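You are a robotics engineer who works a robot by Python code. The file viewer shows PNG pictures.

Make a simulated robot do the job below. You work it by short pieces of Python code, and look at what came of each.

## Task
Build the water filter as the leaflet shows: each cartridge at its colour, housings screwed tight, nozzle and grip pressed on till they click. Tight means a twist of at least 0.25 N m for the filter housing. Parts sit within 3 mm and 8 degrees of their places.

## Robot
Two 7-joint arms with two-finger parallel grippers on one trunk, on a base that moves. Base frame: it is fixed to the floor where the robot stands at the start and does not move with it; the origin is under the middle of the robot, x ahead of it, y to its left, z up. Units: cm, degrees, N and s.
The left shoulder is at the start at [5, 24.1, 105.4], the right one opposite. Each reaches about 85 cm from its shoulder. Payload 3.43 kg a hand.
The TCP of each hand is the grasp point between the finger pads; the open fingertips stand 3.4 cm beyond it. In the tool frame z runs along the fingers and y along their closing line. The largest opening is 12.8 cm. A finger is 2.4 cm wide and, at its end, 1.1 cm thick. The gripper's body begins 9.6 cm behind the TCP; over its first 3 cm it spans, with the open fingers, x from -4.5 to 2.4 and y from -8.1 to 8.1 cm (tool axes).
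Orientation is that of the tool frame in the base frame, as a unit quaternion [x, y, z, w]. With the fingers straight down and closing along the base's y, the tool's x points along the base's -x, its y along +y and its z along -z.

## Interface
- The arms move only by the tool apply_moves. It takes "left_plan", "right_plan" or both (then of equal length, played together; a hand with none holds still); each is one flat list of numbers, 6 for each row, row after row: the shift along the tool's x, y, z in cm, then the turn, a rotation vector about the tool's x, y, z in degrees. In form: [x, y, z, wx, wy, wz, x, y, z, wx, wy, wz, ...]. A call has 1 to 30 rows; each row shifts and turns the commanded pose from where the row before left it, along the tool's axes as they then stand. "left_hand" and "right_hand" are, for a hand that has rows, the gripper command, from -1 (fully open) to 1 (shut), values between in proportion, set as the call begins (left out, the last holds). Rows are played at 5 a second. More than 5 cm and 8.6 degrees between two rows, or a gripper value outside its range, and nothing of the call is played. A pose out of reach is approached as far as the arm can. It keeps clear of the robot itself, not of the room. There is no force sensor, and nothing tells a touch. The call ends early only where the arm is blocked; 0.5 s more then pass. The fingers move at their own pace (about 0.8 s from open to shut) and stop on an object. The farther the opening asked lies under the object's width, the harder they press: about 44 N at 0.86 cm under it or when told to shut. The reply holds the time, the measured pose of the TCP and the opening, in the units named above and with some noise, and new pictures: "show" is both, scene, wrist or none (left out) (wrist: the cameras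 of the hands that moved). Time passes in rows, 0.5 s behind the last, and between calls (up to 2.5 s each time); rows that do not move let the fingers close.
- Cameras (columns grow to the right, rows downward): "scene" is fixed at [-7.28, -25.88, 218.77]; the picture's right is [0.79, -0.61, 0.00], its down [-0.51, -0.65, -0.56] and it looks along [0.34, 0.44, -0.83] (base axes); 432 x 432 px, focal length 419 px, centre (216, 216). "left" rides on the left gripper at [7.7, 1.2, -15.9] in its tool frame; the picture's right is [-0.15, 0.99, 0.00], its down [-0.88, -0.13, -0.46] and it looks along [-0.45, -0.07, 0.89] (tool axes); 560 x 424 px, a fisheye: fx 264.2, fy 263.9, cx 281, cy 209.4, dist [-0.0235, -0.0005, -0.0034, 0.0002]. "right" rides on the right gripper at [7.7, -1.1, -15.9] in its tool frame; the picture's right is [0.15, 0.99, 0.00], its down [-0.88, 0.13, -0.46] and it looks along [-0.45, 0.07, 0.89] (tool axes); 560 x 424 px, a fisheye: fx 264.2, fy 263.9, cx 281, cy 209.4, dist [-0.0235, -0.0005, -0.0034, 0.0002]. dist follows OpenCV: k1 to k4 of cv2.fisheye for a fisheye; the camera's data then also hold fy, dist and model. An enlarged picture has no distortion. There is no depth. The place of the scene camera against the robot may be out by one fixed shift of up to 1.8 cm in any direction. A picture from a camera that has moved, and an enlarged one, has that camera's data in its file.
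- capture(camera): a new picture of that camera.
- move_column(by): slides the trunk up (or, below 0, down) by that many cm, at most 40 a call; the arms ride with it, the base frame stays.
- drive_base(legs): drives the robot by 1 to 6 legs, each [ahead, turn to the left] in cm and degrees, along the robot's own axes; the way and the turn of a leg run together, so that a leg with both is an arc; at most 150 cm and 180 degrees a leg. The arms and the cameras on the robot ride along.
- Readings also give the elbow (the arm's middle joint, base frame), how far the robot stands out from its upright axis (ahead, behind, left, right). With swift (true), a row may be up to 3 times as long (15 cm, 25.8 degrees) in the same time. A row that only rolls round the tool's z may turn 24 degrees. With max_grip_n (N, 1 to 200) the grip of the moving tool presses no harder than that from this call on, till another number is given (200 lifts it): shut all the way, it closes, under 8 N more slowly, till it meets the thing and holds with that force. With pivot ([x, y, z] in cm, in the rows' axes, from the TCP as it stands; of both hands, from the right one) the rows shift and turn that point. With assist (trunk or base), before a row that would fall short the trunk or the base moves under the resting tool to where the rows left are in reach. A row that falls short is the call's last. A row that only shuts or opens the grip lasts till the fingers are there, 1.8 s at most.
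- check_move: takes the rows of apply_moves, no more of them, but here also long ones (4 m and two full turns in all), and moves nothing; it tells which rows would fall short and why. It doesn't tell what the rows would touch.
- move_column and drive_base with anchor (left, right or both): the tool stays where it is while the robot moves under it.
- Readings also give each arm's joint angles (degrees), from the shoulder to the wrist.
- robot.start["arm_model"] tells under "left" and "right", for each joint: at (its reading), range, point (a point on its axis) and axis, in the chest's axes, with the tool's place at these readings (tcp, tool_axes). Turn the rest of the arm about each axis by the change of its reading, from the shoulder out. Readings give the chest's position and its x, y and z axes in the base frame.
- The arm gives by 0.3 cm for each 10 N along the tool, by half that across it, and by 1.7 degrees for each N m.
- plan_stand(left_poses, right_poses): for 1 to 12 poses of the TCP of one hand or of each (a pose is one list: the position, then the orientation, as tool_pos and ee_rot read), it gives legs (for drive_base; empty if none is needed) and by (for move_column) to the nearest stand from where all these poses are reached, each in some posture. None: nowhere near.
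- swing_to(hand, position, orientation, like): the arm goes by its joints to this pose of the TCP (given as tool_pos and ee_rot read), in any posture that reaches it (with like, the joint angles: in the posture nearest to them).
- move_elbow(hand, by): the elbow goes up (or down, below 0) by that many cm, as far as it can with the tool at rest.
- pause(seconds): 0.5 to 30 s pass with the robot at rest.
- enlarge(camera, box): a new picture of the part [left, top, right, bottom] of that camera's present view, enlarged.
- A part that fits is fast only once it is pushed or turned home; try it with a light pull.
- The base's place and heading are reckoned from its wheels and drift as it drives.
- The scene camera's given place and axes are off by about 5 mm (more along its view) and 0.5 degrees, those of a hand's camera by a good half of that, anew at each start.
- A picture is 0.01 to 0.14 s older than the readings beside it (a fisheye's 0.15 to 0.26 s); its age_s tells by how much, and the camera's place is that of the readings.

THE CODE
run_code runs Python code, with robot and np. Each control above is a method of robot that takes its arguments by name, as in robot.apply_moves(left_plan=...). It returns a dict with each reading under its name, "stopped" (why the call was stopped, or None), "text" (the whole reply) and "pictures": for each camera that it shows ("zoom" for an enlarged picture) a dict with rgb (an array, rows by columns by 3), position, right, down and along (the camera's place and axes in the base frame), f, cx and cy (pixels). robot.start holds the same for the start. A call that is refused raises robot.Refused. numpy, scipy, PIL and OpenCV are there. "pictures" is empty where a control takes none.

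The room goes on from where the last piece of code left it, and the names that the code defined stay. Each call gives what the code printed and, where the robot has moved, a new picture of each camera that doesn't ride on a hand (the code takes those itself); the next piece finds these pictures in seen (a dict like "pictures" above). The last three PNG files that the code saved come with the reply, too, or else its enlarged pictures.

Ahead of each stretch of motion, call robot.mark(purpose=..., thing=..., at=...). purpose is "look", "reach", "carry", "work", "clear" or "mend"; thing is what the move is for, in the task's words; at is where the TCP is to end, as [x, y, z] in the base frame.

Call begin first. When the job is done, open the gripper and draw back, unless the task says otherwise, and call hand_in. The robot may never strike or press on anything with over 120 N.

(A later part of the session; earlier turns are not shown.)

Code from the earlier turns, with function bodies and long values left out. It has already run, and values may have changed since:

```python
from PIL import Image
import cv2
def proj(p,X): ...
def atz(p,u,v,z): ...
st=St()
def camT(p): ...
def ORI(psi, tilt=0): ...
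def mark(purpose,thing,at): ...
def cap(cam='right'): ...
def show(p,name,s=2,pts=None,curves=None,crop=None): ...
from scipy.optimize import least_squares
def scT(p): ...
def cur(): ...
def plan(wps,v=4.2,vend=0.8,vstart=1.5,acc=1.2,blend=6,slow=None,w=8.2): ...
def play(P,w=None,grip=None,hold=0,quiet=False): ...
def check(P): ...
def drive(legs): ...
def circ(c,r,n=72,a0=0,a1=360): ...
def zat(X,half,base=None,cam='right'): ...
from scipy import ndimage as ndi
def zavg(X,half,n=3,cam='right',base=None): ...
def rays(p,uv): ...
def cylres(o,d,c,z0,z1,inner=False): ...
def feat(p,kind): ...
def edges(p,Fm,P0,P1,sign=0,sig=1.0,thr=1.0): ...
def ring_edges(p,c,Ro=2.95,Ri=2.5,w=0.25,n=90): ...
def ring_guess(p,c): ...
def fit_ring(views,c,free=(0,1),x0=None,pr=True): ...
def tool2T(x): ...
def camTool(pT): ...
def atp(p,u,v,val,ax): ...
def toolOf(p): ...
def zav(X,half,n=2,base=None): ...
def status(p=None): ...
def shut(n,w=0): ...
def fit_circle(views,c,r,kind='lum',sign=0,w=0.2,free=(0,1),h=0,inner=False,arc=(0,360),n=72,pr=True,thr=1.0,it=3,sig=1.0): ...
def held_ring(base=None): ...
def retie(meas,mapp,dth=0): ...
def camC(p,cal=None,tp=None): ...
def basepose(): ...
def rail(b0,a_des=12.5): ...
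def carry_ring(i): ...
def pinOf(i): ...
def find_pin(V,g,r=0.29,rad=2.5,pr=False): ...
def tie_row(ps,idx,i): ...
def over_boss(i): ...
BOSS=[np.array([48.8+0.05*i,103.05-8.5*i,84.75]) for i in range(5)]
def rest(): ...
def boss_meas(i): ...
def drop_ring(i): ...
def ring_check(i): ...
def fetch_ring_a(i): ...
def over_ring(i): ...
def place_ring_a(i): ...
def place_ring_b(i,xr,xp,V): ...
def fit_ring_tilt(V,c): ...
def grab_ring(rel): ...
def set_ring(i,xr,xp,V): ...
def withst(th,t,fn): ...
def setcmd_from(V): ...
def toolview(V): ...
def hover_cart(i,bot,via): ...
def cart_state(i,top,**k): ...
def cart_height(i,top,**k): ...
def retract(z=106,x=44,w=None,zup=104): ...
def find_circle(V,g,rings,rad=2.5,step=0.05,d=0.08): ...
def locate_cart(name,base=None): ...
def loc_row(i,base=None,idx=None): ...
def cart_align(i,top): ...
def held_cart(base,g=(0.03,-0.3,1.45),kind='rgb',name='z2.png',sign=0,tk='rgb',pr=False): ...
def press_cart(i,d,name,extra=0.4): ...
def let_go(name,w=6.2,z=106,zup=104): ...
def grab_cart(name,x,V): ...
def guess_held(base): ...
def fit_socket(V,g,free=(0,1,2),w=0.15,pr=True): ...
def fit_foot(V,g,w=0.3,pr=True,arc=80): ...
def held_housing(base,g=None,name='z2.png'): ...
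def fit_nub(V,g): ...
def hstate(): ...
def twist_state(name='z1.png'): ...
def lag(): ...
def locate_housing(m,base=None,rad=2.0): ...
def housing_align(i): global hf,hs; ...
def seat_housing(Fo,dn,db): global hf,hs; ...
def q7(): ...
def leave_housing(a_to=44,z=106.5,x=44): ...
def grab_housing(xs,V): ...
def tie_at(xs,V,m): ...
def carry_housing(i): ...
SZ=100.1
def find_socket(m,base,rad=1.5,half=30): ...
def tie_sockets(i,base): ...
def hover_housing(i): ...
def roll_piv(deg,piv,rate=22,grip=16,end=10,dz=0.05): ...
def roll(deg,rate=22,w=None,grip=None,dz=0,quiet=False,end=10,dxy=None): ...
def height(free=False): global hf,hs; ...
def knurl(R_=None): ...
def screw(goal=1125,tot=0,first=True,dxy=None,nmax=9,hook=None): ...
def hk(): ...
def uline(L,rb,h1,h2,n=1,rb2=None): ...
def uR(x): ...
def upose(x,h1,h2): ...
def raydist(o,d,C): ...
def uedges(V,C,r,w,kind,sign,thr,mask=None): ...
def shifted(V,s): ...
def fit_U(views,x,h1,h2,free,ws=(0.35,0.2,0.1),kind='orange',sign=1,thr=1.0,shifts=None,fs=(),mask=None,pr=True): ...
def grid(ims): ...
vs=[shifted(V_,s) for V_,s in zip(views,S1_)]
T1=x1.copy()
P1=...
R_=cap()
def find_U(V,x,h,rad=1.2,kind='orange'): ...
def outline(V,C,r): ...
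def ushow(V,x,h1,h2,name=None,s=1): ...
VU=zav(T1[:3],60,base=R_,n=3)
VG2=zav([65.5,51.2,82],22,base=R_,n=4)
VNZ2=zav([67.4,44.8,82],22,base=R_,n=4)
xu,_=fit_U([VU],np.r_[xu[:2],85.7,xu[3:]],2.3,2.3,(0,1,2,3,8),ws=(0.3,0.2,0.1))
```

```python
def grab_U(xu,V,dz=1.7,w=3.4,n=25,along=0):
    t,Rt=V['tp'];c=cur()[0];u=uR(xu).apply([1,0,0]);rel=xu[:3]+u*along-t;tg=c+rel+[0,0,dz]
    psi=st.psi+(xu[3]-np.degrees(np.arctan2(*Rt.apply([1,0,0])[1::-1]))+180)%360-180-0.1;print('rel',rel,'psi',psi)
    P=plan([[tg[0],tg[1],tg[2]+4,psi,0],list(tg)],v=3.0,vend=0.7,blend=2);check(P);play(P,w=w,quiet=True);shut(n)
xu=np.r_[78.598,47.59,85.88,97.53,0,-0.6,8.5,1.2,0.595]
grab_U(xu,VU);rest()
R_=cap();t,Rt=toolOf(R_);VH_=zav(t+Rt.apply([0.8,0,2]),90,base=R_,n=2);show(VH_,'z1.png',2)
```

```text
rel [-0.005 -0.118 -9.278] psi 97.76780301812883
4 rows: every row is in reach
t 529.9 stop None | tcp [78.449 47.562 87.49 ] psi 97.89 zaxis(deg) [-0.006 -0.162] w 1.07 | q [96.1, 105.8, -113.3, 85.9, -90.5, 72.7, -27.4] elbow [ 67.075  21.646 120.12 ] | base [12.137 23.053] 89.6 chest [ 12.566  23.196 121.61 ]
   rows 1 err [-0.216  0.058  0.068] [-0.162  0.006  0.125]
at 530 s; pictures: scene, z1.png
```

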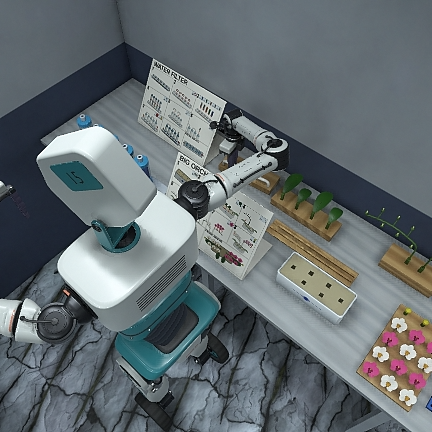

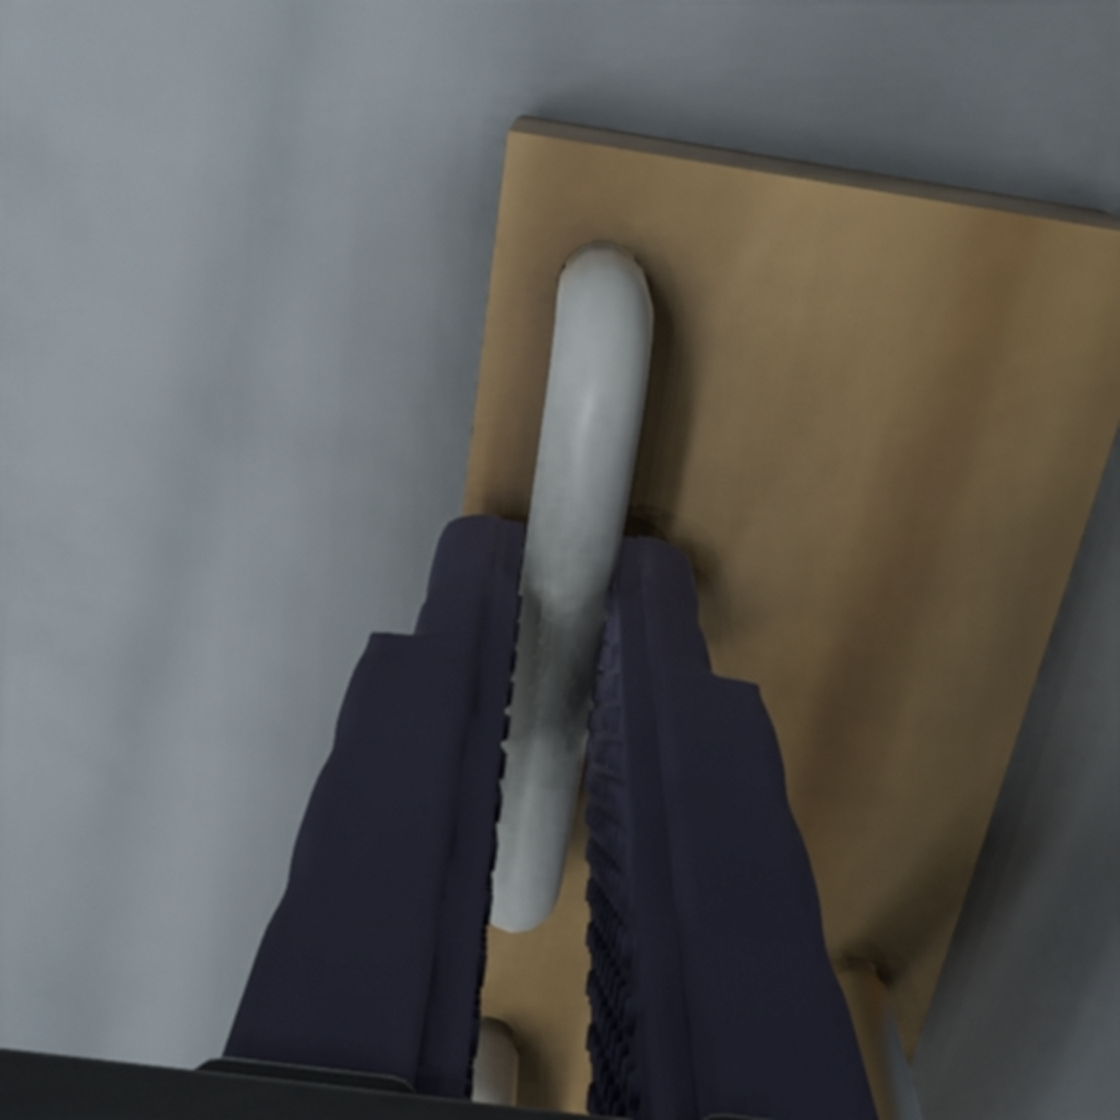

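```python
def held_U(base,x0,h1=2.3,h2=2.3,free=(0,1,2,3),kind='rgb',sign=0,ws=(0.25,0.15,0.08),name='z2.png',half=56,thr=0.8):
    t,Rt=toolOf(base);V=zav(t+Rt.apply([0.9,0,2]),half,base=base,n=3);Q=toolview(V)
    mask=lambda C:(C[:,1]>1.9)|(C[:,1]<-3.0)
    x,_=fit_U([Q],x0,h1,h2,free,ws=ws,kind=kind,sign=sign,mask=mask,thr=thr)
    if name: ushow(Q,x,h1,h2,name,2)
    return x,V,Q
hu,V,Q=held_U(R_,[0,0,-1.7,90,0,0,8.5,1.2,0.595],kind='orange',sign=1)
Qb=Q
leg=upose(hu,2.75,2.3)[0];print(leg,fit_circle([Q],leg,0.6,kind='orange',sign=1,w=0.2,arc=(20,170),free=(0,1),pr=False))
```

```text
U [ 0.018 -0.119 -2.024 90.114  0.     0.     8.5    1.2    0.595] n [63] mad 0.0026 in 0.98 []
[ 0.009  4.131 -4.774] [-0.025  4.113 -4.774  0.6    0.   ]
at 530 s; pictures: z2.png
```

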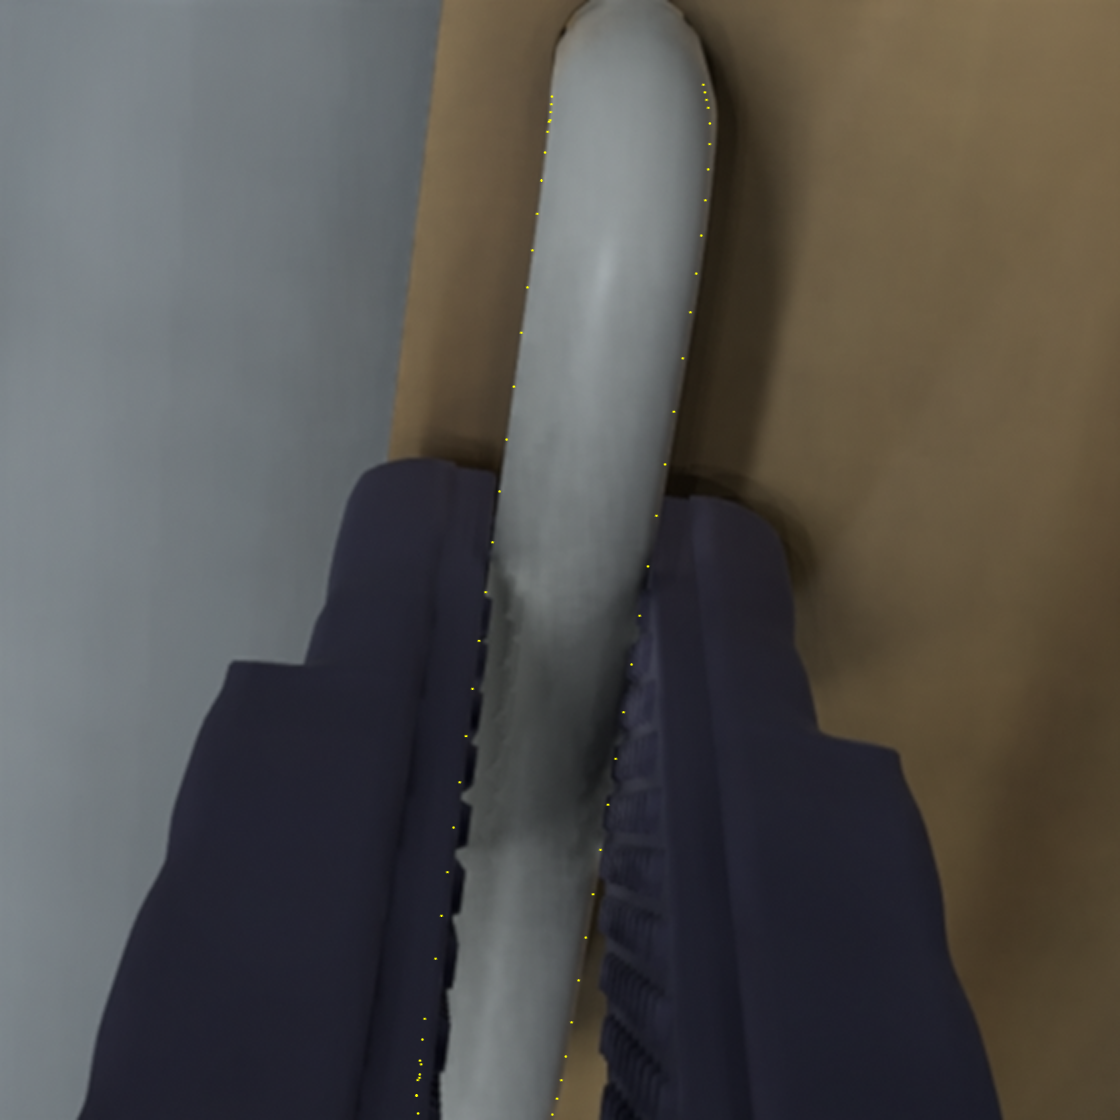

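```python
hu,V,Q=held_U(R_,[0,0,-1.7,90,0,0,8.5,1.2,0.595],kind='orange',sign=1,half=72,free=(0,1,2,3,8),name=None);Qb=Q
leg=upose(hu,2.75,2.3)[0];print(leg,fit_circle([Q],leg,0.6,kind='orange',sign=1,w=0.2,arc=(20,170),free=(0,1),pr=False))
c=cur()[0];M=(BOSS[2]+BOSS[3])/2;mark('carry','tube',[M[0],M[1],104.6])
P=plan([[c[0],c[1],c[2]+6],[74,58,104,94,0],[66,72,109.5,91,0],[M[0]+2.5,M[1],109.5,90.3,0]],blend=[2.5,8,8],vstart=0.8,acc=0.8,vend=1.0);check(P)
print(np.round([np.r_[p[0],p[2]] for p in P],1))
```

```text
U [ 0.013 -0.209 -2.008 89.898  0.     0.     8.5    1.2    0.605] n [78] mad 0.0019 in 1.0 []
[ 0.02   4.041 -4.758] [-0.001  4.225 -4.758  0.6    0.   ]
17 rows: every row is in reach
[[ 78.7  47.5  88.6  97.8]
 [ 78.7  47.5  90.5  97.8]
 [ 78.5  47.9  93.1  97.6]
 [ 77.7  49.8  95.7  97. ]
 [ 76.5  52.5  98.4  96. ]
 [ 75.2  55.3 101.   95. ]
 [ 73.7  58.3 103.3  94.1]
 [ 72.   61.5 105.2  93.3]
 [ 70.1  64.7 106.7  92.6]
 [ 68.1  68.  107.9  91.9]
 [ 65.6  71.1 108.8  91.3]
 [ 62.7  73.9 109.3  90.9]
 [ 59.5  76.3 109.5  90.7]
 [ 56.6  78.3 109.5  90.5]
 [ 54.2  79.9 109.5  90.4]
 [ 52.5  81.1 109.5  90.4]
 [ 51.4  81.8 109.5  90.3]]
at 530 s; pictures: scene, 1270_zoom.png, 1271_zoom.png, 1272_zoom.png
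```

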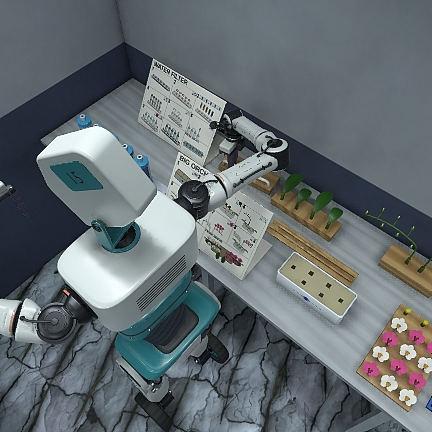

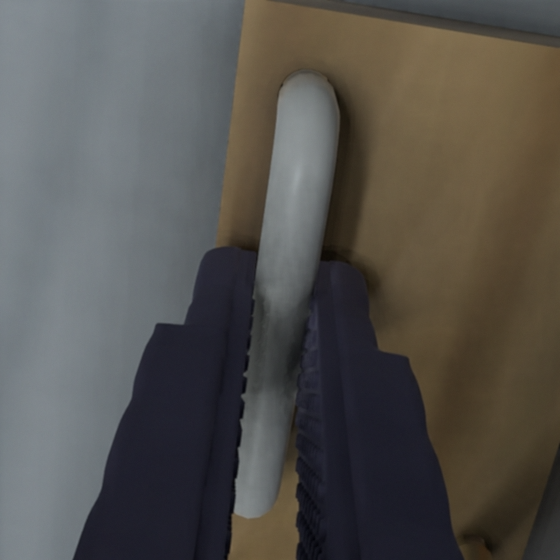

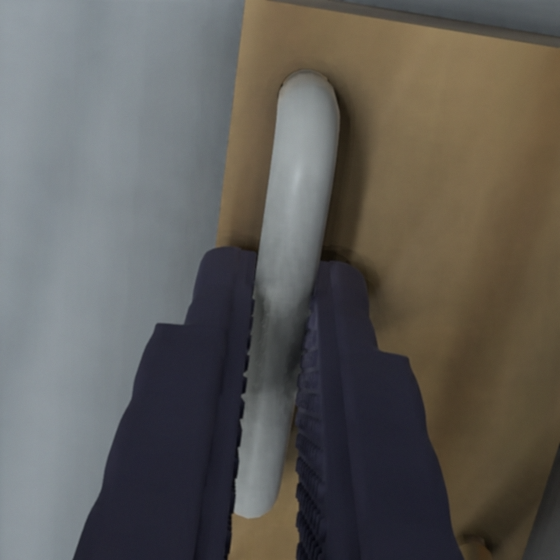

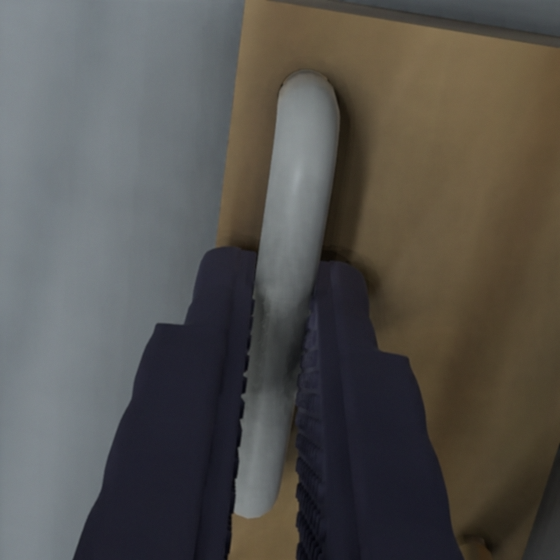

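```python
P=plan([[c[0],c[1],c[2]+6],[74,58,104,94,0],[66,72,109.5,91,0],[M[0]+4.8,M[1],109.5,90.3,0]],blend=[2.5,8,8],vstart=0.8,acc=0.8,vend=1.0);play(P);rest()
R_=cap();t,Rt=toolOf(R_);VH_=zav(t+Rt.apply([0.8,-1.5,4]),90,base=R_,n=2);show(VH_,'z1.png',2,pts=[np.r_[b_[:2],SZ] for b_ in BOSS])
Lc=camT(cap('left'));u_,v_=proj(Lc,t-[0,0,4]);print(u_,v_)
```

```text
t 534.1 stop None | tcp [ 53.678  81.863 109.45 ] psi 90.28 zaxis(deg) [-0.25  -0.056] w 1.07 | q [102.8, 39.8, -92.1, 46.6, -86.9, 101.3, 6.3] elbow [ 55.426  52.469 126.72 ] | base [12.137 23.053] 89.6 chest [ 12.583  23.182 121.61 ]
   rows 16 err [-0.047  0.063 -0.05 ] [-0.056  0.25  -0.017]
53.48518931723305 277.3668762610073
at 535 s; pictures: scene, z1.png
```

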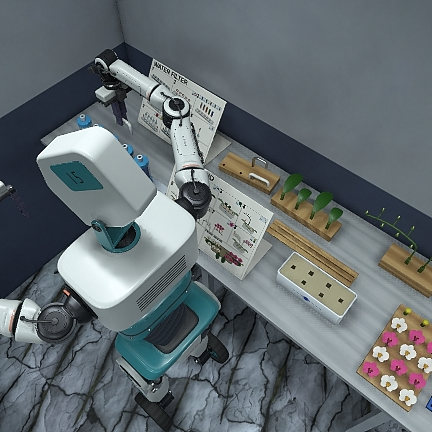

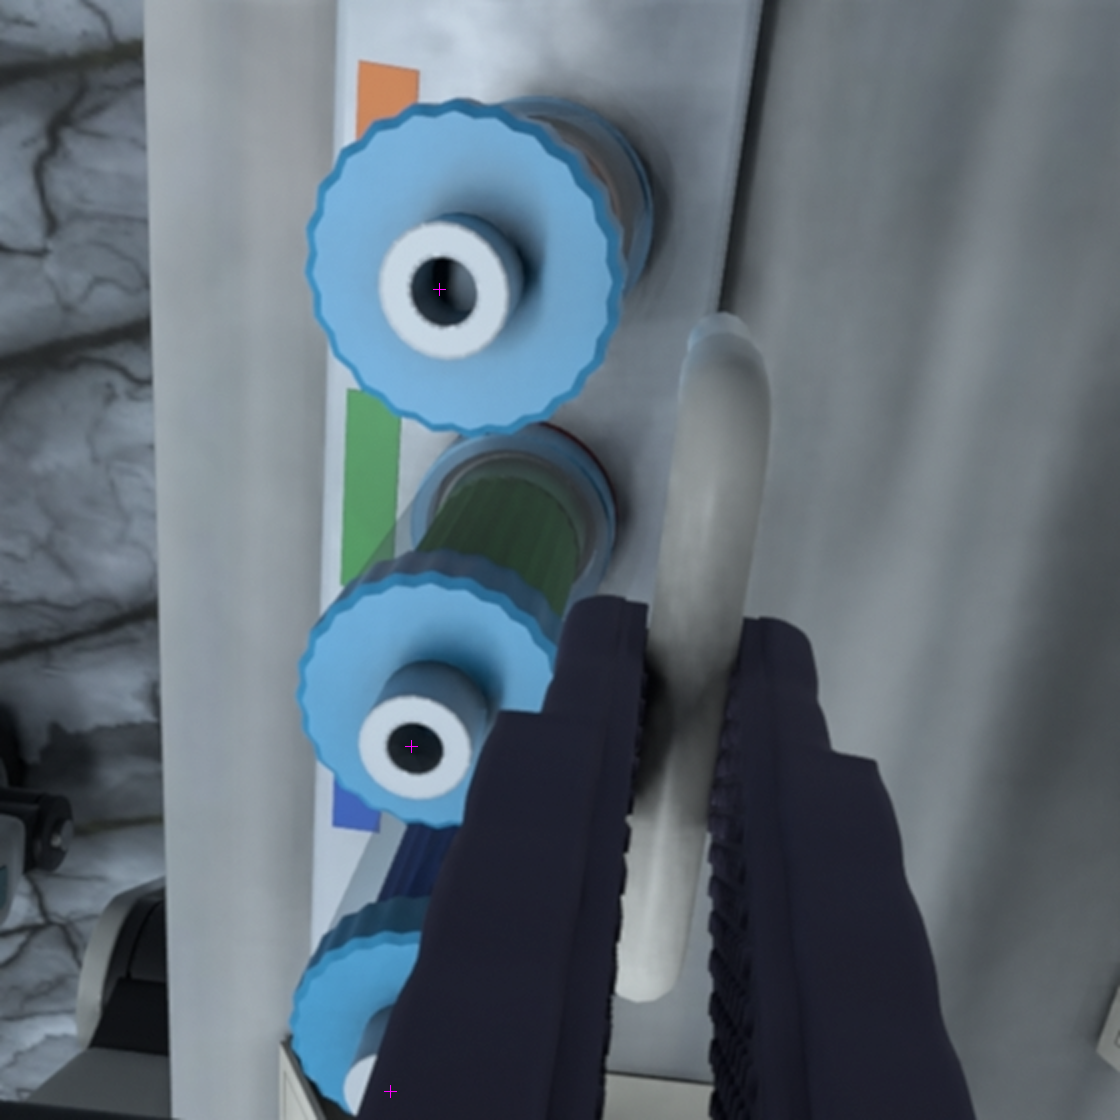

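```python
RU2=R_
VL=zav(t+Rt.apply([4.1,0,4.5]),22,base=R_,n=6);
im=show(VL,None,2).astype(float);lo,hi=np.percentile(im,[1,99.5]);Image.fromarray(np.clip((im-lo)/(hi-lo)*255,0,255).astype(np.uint8)).save('z1.png')
def zany(cam,X,half,n=3):
    p=cap(cam);p=camT(p) if cam=='left' else scT(p);u,v=proj(p,X);H,W=p['rgb'].shape[:2];box=[int(round(u-half)),int(round(v-half)),int(round(u+half)),int(round(v+half))]
    dx=max(0,-box[0])-max(0,box[2]-W);dy=max(0,-box[1])-max(0,box[3]-H);box=[box[0]+dx,box[1]+dy,box[2]+dx,box[3]+dy]
    ps=[robot.enlarge(camera=cam,box=box)['pictures']['zoom'] for _ in range(n)]
    q=dict(ps[0]);q['rgb']=np.mean([p['rgb'] for p in ps],0).round().astype(np.uint8);return camT(q) if cam=='left' else scT(q)
ZL=zany('left',t-[0,0,4],36);show(ZL,'z2.png',2)
ZS=zany('scene',t-[0,0,4],20);show(ZS,'z3.png',2)
```

```text
at 535 s; pictures: z1.png, z2.png, z3.png
```

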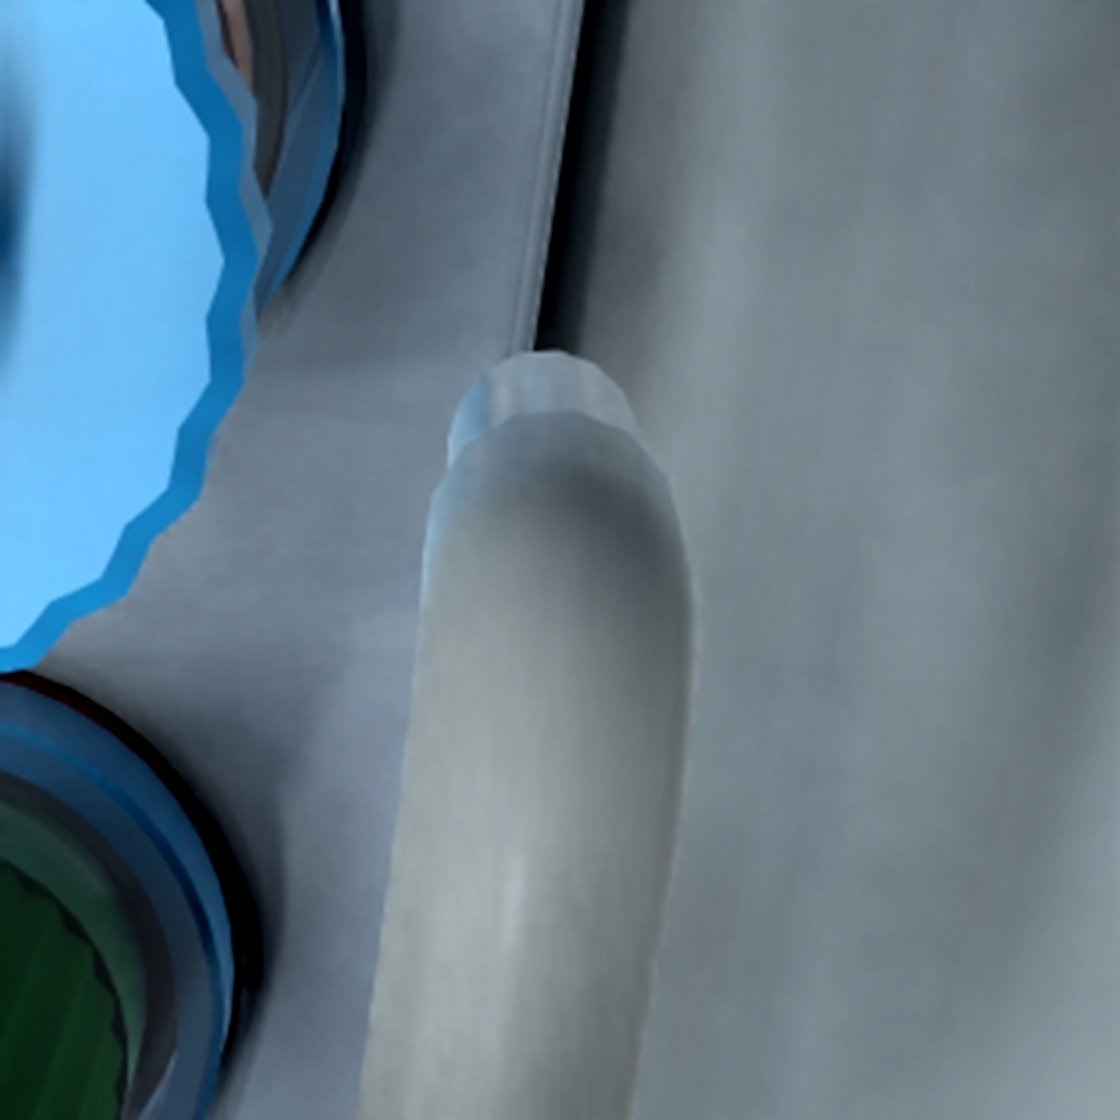

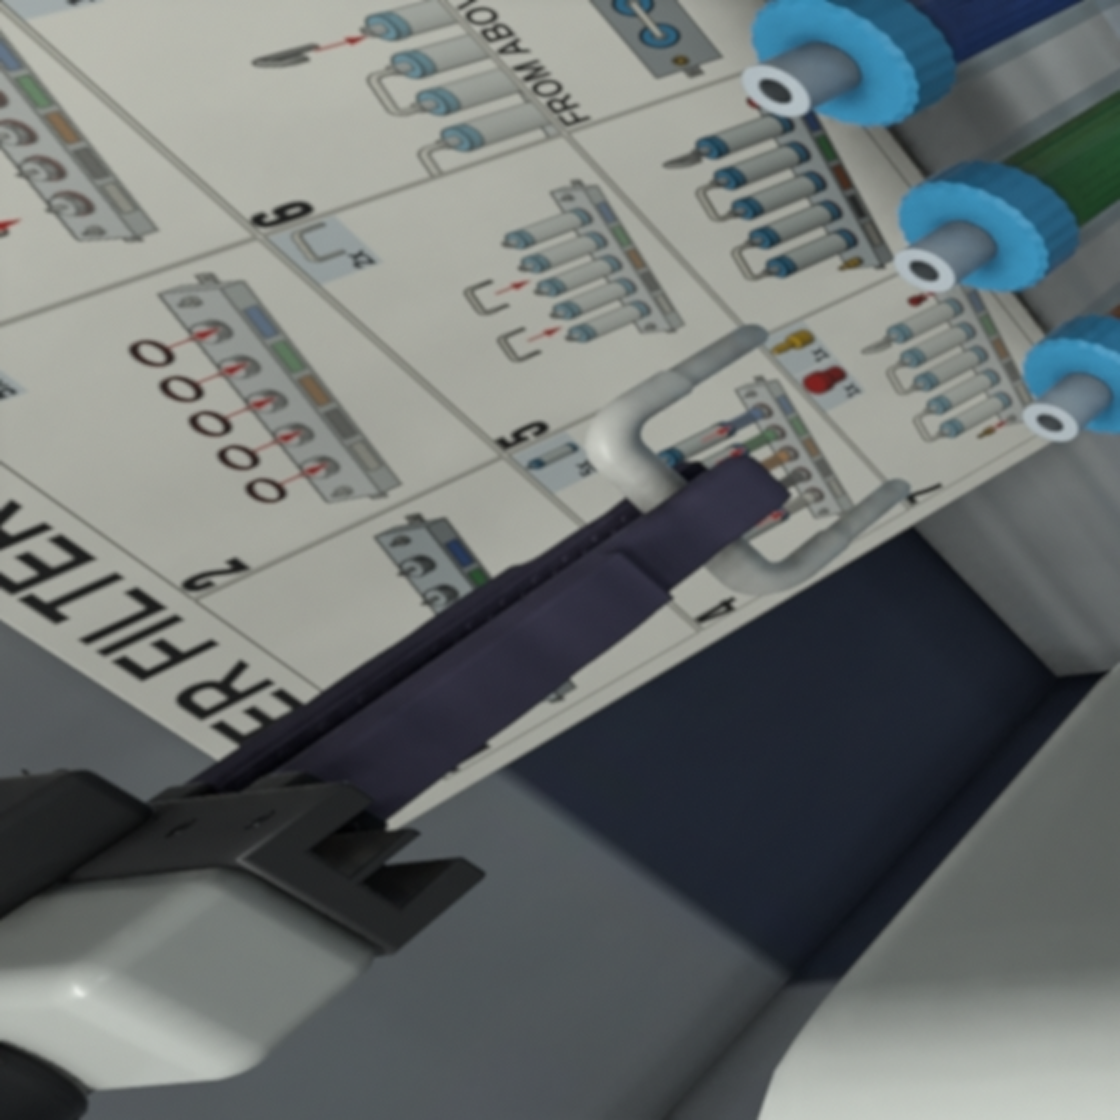

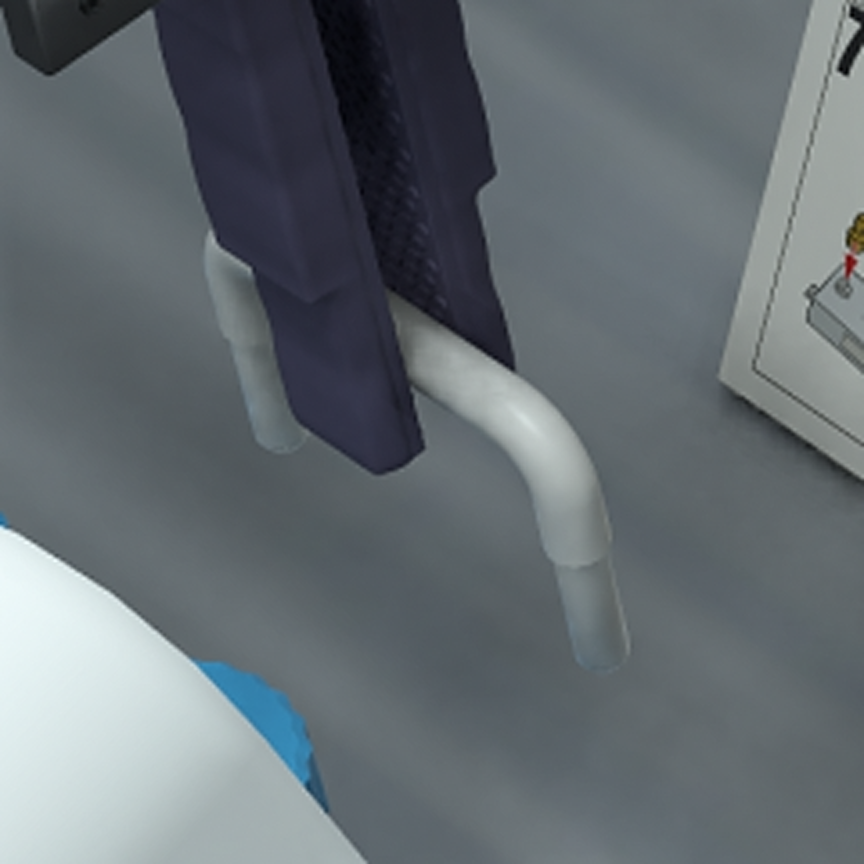

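```python
VU2=zav(t+Rt.apply([0.9,0,2]),72,base=R_,n=4);Q=toolview(VU2)
mask=lambda C:(C[:,1]>1.9)|(C[:,1]<-3.0)
hu1,_=fit_U([Q],np.r_[hu[:8],0.6],2.3,2.3,(0,1,2,3),ws=(0.15,0.08),kind='rgb',sign=0,mask=mask,thr=0.5)
def tool2table(x,V):
    t,Rt=V['tp'];Rq=Rt*ORI(90).inv();y=np.array(x,float);y[:3]=t+Rq.apply(x[:3]);y[3:6]=(Rq*uR(x)).as_euler('ZYX',degrees=True);return y
xw=tool2table(hu1,VU2);print(xw)
def shift_fit(Z,xw,free,mask):
    y,_=fit_U([Z],xw,2.4,2.4,free,ws=(0.6,0.3,0.15),kind='lum',sign=0,mask=mask,thr=0.5);return y
def ptsU(x,hS,hT):
    out=[]
    for sx in(1,-1):
        for h,r in((hS,0.6),(hT,0.5)): out.append(uR(x).apply(circ([sx*x[6]/2,0,-h],r,24))+x[:3])
    return out
ims=[]
for Z in(ZS,ZL):
    C=upose(xw,2.7,2.7);CC,N=outline(Z,C,0.6);ims.append(cv2.resize(show(Z,None,2,curves=[(CC+N*0.6)[::2]]+ptsU(xw,2.7,5.4)),(864,864)))
Image.fromarray(np.hstack(ims)).save('z1.png')
```

```text
U [-0.    -0.118 -1.875 89.941  0.     0.     8.5    1.2    0.6  ] n [84] mad 0.009 in 0.87 []
[ 53.7    81.867 107.567  90.295   0.04    0.167   8.5     1.2     0.6  ]
at 535 s; pictures: z1.png
```

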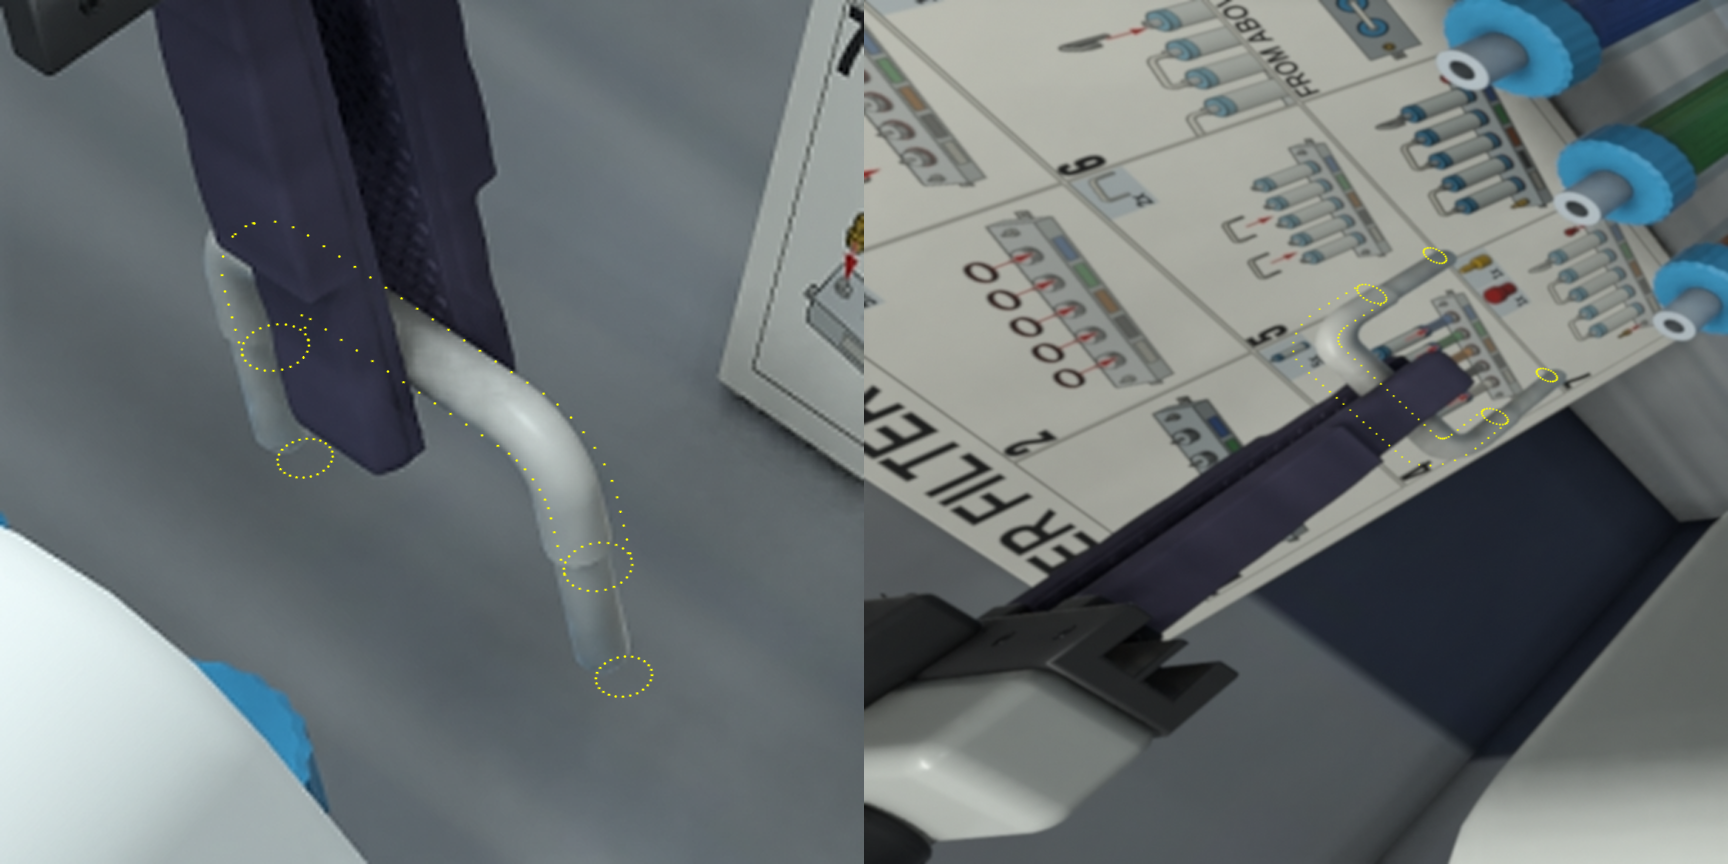

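```python
def pres(o,d,pr):
    if pr[0]=='caps': return raydist(o,d,pr[1])-pr[2]
    _,p,Rm,prof=pr   # solid of revolution: prof = [(z,r),...] convex pieces
    oo=(o-p)@Rm;dd=d@Rm;out=np.full(len(d),1e3);m=dd[:,:2]/dd[:,2:3];m2=(m*m).sum(1)+1e-12;cs=np.abs(dd[:,2])
    for (z0,r0),(z1,r1) in zip(prof[:-1],prof[1:]):
        if abs(z1-z0)<1e-6: continue
        A=oo[:2]+m*(z0-oo[2]);k=(r1-r0)/(z1-z0);zs=-(A*m).sum(1)/m2;hh=np.linalg.norm(A+m*zs[:,None],axis=1)
        q=np.clip(k/np.sqrt(m2),-0.9999,0.9999);zz=np.clip(zs+hh*q/np.sqrt(1-q*q)/np.sqrt(m2),min(0,z1-z0),max(0,z1-z0))
        X=A+m*zz[:,None];rr=np.linalg.norm(X,axis=1);n=X/np.maximum(rr,1e-9)[:,None]
        out=np.minimum(out,(rr-(r0+k*zz))/np.sqrt(1+((n*m).sum(1))**2))
    return out
def mres(o,d,prs): return np.min([pres(o,d,p) for p in prs],0)
def mcands(V,prs):
    X=[]
    for pr in prs:
        if pr[0]=='caps':
            CC,N=outline(V,pr[1],pr[2]);X.append(CC+N*pr[2])
        else:
            _,p,Rm,prof=pr;oo=(V['position']-p)@Rm;az=np.arctan2(oo[1],oo[0])
            for z,r in prof:
                if r>0.05: X.append(circ([0,0,z],r,int(max(32,r*50)))@Rm.T+p)
            for (z0,r0),(z1,r1) in zip(prof[:-1],prof[1:]):
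                for t_ in np.linspace(0,1,int(abs(z1-z0)/0.12)+2)[1:-1]:
                    z=z0+(z1-z0)*t_;r=r0+(r1-r0)*t_;k=(r1-r0)/(z1-z0);cc=(r+k*(oo[2]-z))/np.hypot(*oo[:2])
                    if abs(cc)<1: X.append(np.array([[r*np.cos(az+s*np.arccos(cc)),r*np.sin(az+s*np.arccos(cc)),z] for s in(1,-1)])@Rm.T+p)
    X=np.concatenate(X);d=X-V['position'];d/=np.linalg.norm(d,axis=1)[:,None];return X[mres(V['position'],d,prs)>-0.012]
def medges(V,prs,w,kind,sign,thr,mask=None):
    X=mcands(V,prs)
    if mask is not None: X=X[mask(X)]
    if not len(X): return np.zeros((0,4))
    o=V['position'];L=np.linalg.norm(X-o,axis=1)[:,None];d=(X-o)/L;e1=np.cross(d,V['down']);e1/=np.linalg.norm(e1,axis=1)[:,None];e2=np.cross(d,e1)
    un=lambda Y:(Y-o)/np.linalg.norm(Y-o,axis=1)[:,None]
    g=np.stack([mres(o,un(X+e*0.01),prs)-mres(o,un(X-e*0.01),prs) for e in(e1,e2)],1);g/=np.linalg.norm(g,axis=1)[:,None]+1e-12;N=e1*g[:,:1]+e2*g[:,1:]
    return edges(V,feat(V,kind),X-N*w,X+N*w,sign,thr=thr)
def mfit(views,model,x,free,ws,kind='rgb',sign=0,thr=0.6,masks=None,fs=(),S=None,scale=None,pr=True,wts=None):
    """views whose index is in fs get a free sideways shift of the camera"""
    x=np.array(x,float);free=list(free);fs=list(fs);S=np.zeros((len(views),2)) if S is None else np.array(S,float);masks=masks or [None]*len(views);wts=wts or [1]*len(views)
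    sv=lambda i:shifted(views[i],S[i,0]*np.array(views[i]['right'])+S[i,1]*np.array(views[i]['down']))
    for w in ws:
        E=[medges(sv(i),model(x),w,kind,sign,thr,masks[i]) for i in range(len(views))];D=[rays(V,e[:,:2]) if len(e) else None for V,e in zip(views,E)]
        def f(y):
            x[free]=y[:len(free)];S[fs]=y[len(free):].reshape(-1,2);prs=model(x)
            return np.concatenate([wts[i]*mres(sv(i)['position'],d,prs) for i,d in enumerate(D) if d is not None])
        s_=least_squares(f,np.r_[x[free],S[fs].ravel()],loss='cauchy',f_scale=0.03 if w>0.15 else 0.012,x_scale='jac',diff_step=None);rr=f(s_.x)
    if pr: print('fit',x,'n',[len(e) for e in E],'mad',np.median(np.abs(rr)).round(4),'in',(np.abs(rr)<0.03).mean().round(2),S[fs].ravel())
    return x.copy(),S.copy(),[sv(i) for i in range(len(views))]
def mshow(V,prs,name=None,s=1,step=2): return show(V,name,s,curves=[mcands(V,prs)[::step]])
def tubeM(x):   # x: pos3, yaw, pitch, roll, L, rb, r, hS, hT, rT
    R=uR(x);Rm=R.as_matrix();prs=[('caps',R.apply(uline(x[6],x[7],x[7]+0.3,x[7]+0.3))+x[:3],x[8])]
    for sx in(1,-1): prs.append(('rev',x[:3]+Rm[:,0]*sx*x[6]/2,Rm,[(-x[7],x[8]),(-x[9],x[8]),(-x[9],x[11]),(-x[10],x[11])]))
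    return prs
x0=np.r_[xw,2.45,5.1,0.5]
mS=lambda X:(X[:,1]<x0[1]-1.6)|((X[:,1]>x0[1]+4.0)&(X[:,0]<x0[0]-0.1))
mL=lambda X:(X[:,1]<x0[1]-1.8)|(X[:,1]>x0[1]+2.8)
mR=lambda X:(X[:,1]>x0[1]+1.9)|((X[:,1]<x0[1]-3.0)&(X[:,0]>x0[0]-0.3))
ZS=zany('scene',t-[0,0,4],20,n=6);ZL=zany('left',t-[0,0,4],20,n=6)
_,Ss,_=mfit([ZS],tubeM,x0,(),(0.5,0.3,0.15),masks=[mS],fs=(0,),S=[[0.35,0.25]],thr=0.4)
_,Sl,_=mfit([ZL],tubeM,x0,(),(0.5,0.3,0.15),masks=[mL],fs=(0,),S=[[-0.6,0.1]],thr=0.4)
xt,Sx,sv_=mfit([VU2,VL,ZS,ZL],tubeM,x0,(0,1,2,3,4,5,9,10,11),(0.2,0.12,0.08),masks=[mR,mR,mS,mL],fs=(2,3),S=[[0,0],[0,0],Ss[0],Sl[0]],thr=0.4)
Image.fromarray(grid([cv2.resize(mshow(V_,tubeM(xt)),(560,560)) for V_ in sv_])).save('z1.png')
```

```text
fit [ 53.7    81.867 107.567  90.295   0.04    0.167   8.5     1.2     0.6     2.45    5.1     0.5  ] n [191] mad 0.0178 in 0.69 [0.321 0.224]
fit [ 53.7    81.867 107.567  90.295   0.04    0.167   8.5     1.2     0.6     2.45    5.1     0.5  ] n [264] mad 0.0383 in 0.37 [-0.924  0.196]
fit [ 53.734  81.926 107.008  90.557   0.043   0.924   8.5     1.2     0.6     2.384   5.11    0.485] n [124, 99, 188, 260] mad 0.0098 in 0.84 [ 0.4    0.636 -0.264 -0.177]
at 535 s; pictures: z1.png
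```

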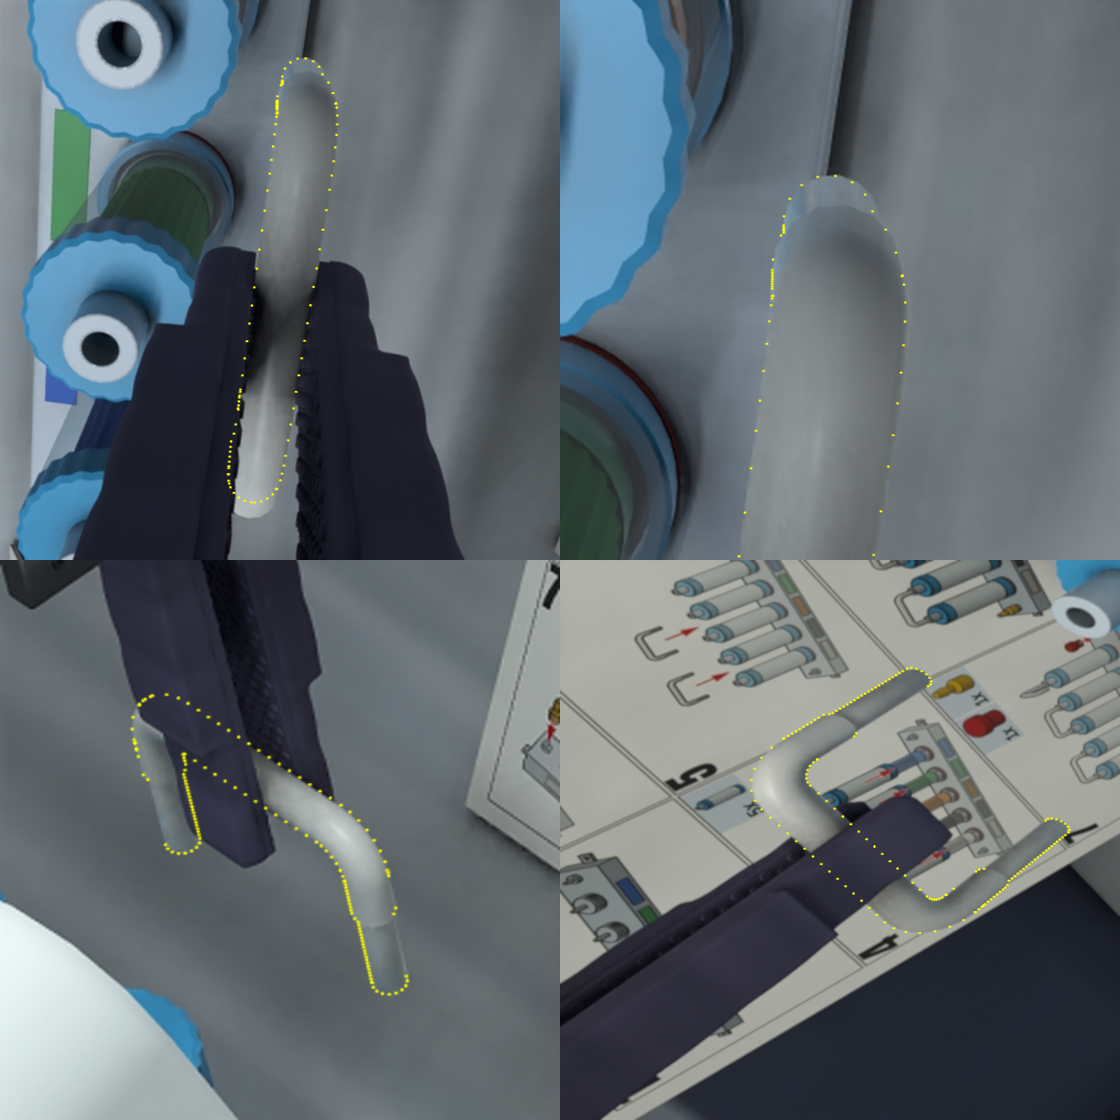

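```python
x0=np.r_[53.70,81.95,107.65,90.3,0.04,0.6,8.5,1.2,0.6,2.4,5.1,0.49]
xt,_,sv_=mfit([VU2,VL],tubeM,x0,(0,1,2,3,5),(0.3,0.2,0.1,0.08),masks=[mR,mR],thr=0.4)
xt[2]=xt[2]
_,Ss,_=mfit([ZS],tubeM,xt,(),(0.5,0.3,0.15),masks=[mS],fs=(0,),S=[[0.3,0.15]],thr=0.4)
_,Sl,_=mfit([ZL],tubeM,xt,(),(0.5,0.3,0.15),masks=[mL],fs=(0,),S=[[-0.9,0.3]],thr=0.4)
xt2,Sx,sv_=mfit([VU2,VL,ZS,ZL],tubeM,xt,(0,1,2,3,4,5,9,10,11),(0.12,0.08),masks=[mR,mR,mS,mL],fs=(2,3),S=[[0,0],[0,0],Ss[0],Sl[0]],thr=0.4)
Image.fromarray(grid([cv2.resize(mshow(V_,tubeM(xt2)),(560,560)) for V_ in sv_])).save('z1.png')
s2,V2_=find_socket(BOSS[2],R_);s3,V3_=find_socket(BOSS[3],R_)
s2=fit_socket(V2_,np.r_[s2[:2],SZ],free=(0,1),w=0.2);s3=fit_socket(V3_,np.r_[s3[:2],SZ],free=(0,1),w=0.2);print(np.linalg.norm(s2-s3))
def tips(x): return [x[:3]+uR(x).apply([sx*x[6]/2,0,-x[10]]) for sx in(1,-1)]
for x_ in(xt,xt2): print([s-tp for s,tp in zip((s2,s3),tips(x_))])
```

```text
fit [ 53.689  81.999 107.75   90.309   0.04    0.63    8.5     1.2     0.6     2.4     5.1     0.49 ] n [126, 100] mad 0.0089 in 0.92 []
fit [ 53.689  81.999 107.75   90.309   0.04    0.63    8.5     1.2     0.6     2.4     5.1     0.49 ] n [190] mad 0.0194 in 0.62 [0.182 0.065]
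fit [ 53.689  81.999 107.75   90.309   0.04    0.63    8.5     1.2     0.6     2.4     5.1     0.49 ] n [263] mad 0.0453 in 0.34 [-1.037  0.431]
fit [ 53.732  81.925 107.024  90.542  -0.005   0.905   8.5     1.2     0.6     2.376   5.1     0.484] n [123, 97, 189, 262] mad 0.0096 in 0.85 [ 0.394  0.618 -0.28  -0.163]
socket [48.961 86.012 99.978] n 132 mad 0.0017
socket [49.002 77.451 99.958] n 132 mad 0.0017
socket [ 48.982  86.031 100.1  ] n 132 mad 0.0037
socket [ 49.025  77.524 100.1  ] n 132 mad 0.004
8.507817242144853
[array([-4.629, -0.214, -2.547]), array([-4.631, -0.222, -2.553])]
[array([-4.629, -0.143, -1.824]), array([-4.667, -0.151, -1.824])]
at 535 s; pictures: z1.png
```

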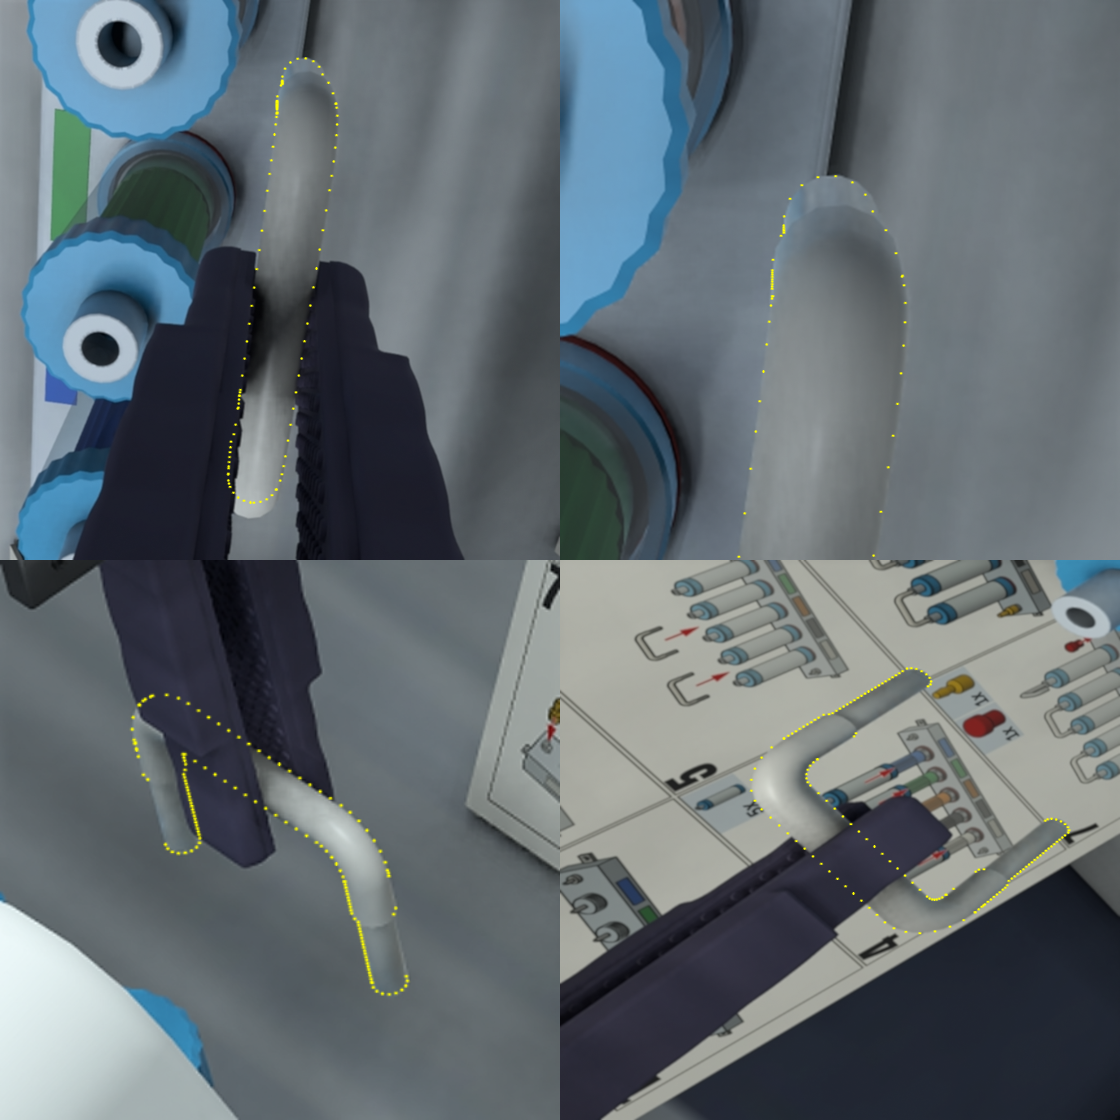

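```python
xt,_,sv_=mfit([VU2,VL],tubeM,x0,(0,1,2,3,5,8,11),(0.3,0.2,0.1,0.08),masks=[mR,mR],thr=0.4)
_,Ss,_=mfit([ZS],tubeM,xt,(),(0.5,0.3,0.15),masks=[mS],fs=(0,),S=[[0.3,0.15]],thr=0.4)
_,Sl,_=mfit([ZL],tubeM,xt,(),(0.5,0.3,0.15),masks=[mL],fs=(0,),S=[[-0.9,0.3]],thr=0.4)
xt2,Sx,sv_=mfit([VU2,VL,ZS,ZL],tubeM,xt,(0,1,2,3,4,5,8,9,10,11),(0.12,0.08),masks=[mR,mR,mS,mL],fs=(2,3),S=[[0,0],[0,0],Ss[0],Sl[0]],thr=0.4,wts=[1,1,0.3,0.3])
Image.fromarray(grid([cv2.resize(mshow(V_,tubeM(xt2)),(560,560)) for V_ in sv_])).save('z1.png')
for x_ in(xt,xt2): print([s-tp for s,tp in zip((s2,s3),tips(x_))])
print(VU2['tp'][0],V2_['tp'][0],VL['tp'][0])
```

```text
fit [ 53.692  82.046 107.857  90.415   0.04    0.786   8.5     1.2     0.584   2.4     5.1     0.472] n [128, 100] mad 0.005 in 0.93 []
fit [ 53.692  82.046 107.857  90.415   0.04    0.786   8.5     1.2     0.584   2.4     5.1     0.472] n [192] mad 0.0114 in 0.68 [ 0.135 -0.066]
fit [ 53.692  82.046 107.857  90.415   0.04    0.786   8.5     1.2     0.584   2.4     5.1     0.472] n [264] mad 0.0535 in 0.45 [-1.169  0.548]
fit [ 53.687  82.031 107.81   90.292   0.06    0.78    8.5     1.2     0.587   2.412   5.038   0.482] n [126, 97, 188, 258] mad 0.0072 in 0.98 [ 0.144 -0.016 -1.085  0.541]
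[array([-4.61 , -0.26 , -2.655]), array([-4.628, -0.268, -2.661])]
[array([-4.615, -0.244, -2.667]), array([-4.616, -0.252, -2.676])]
[ 53.705  81.986 109.442] [ 53.705  81.986 109.442] [ 53.705  81.986 109.442]
at 535 s; pictures: z1.png
```

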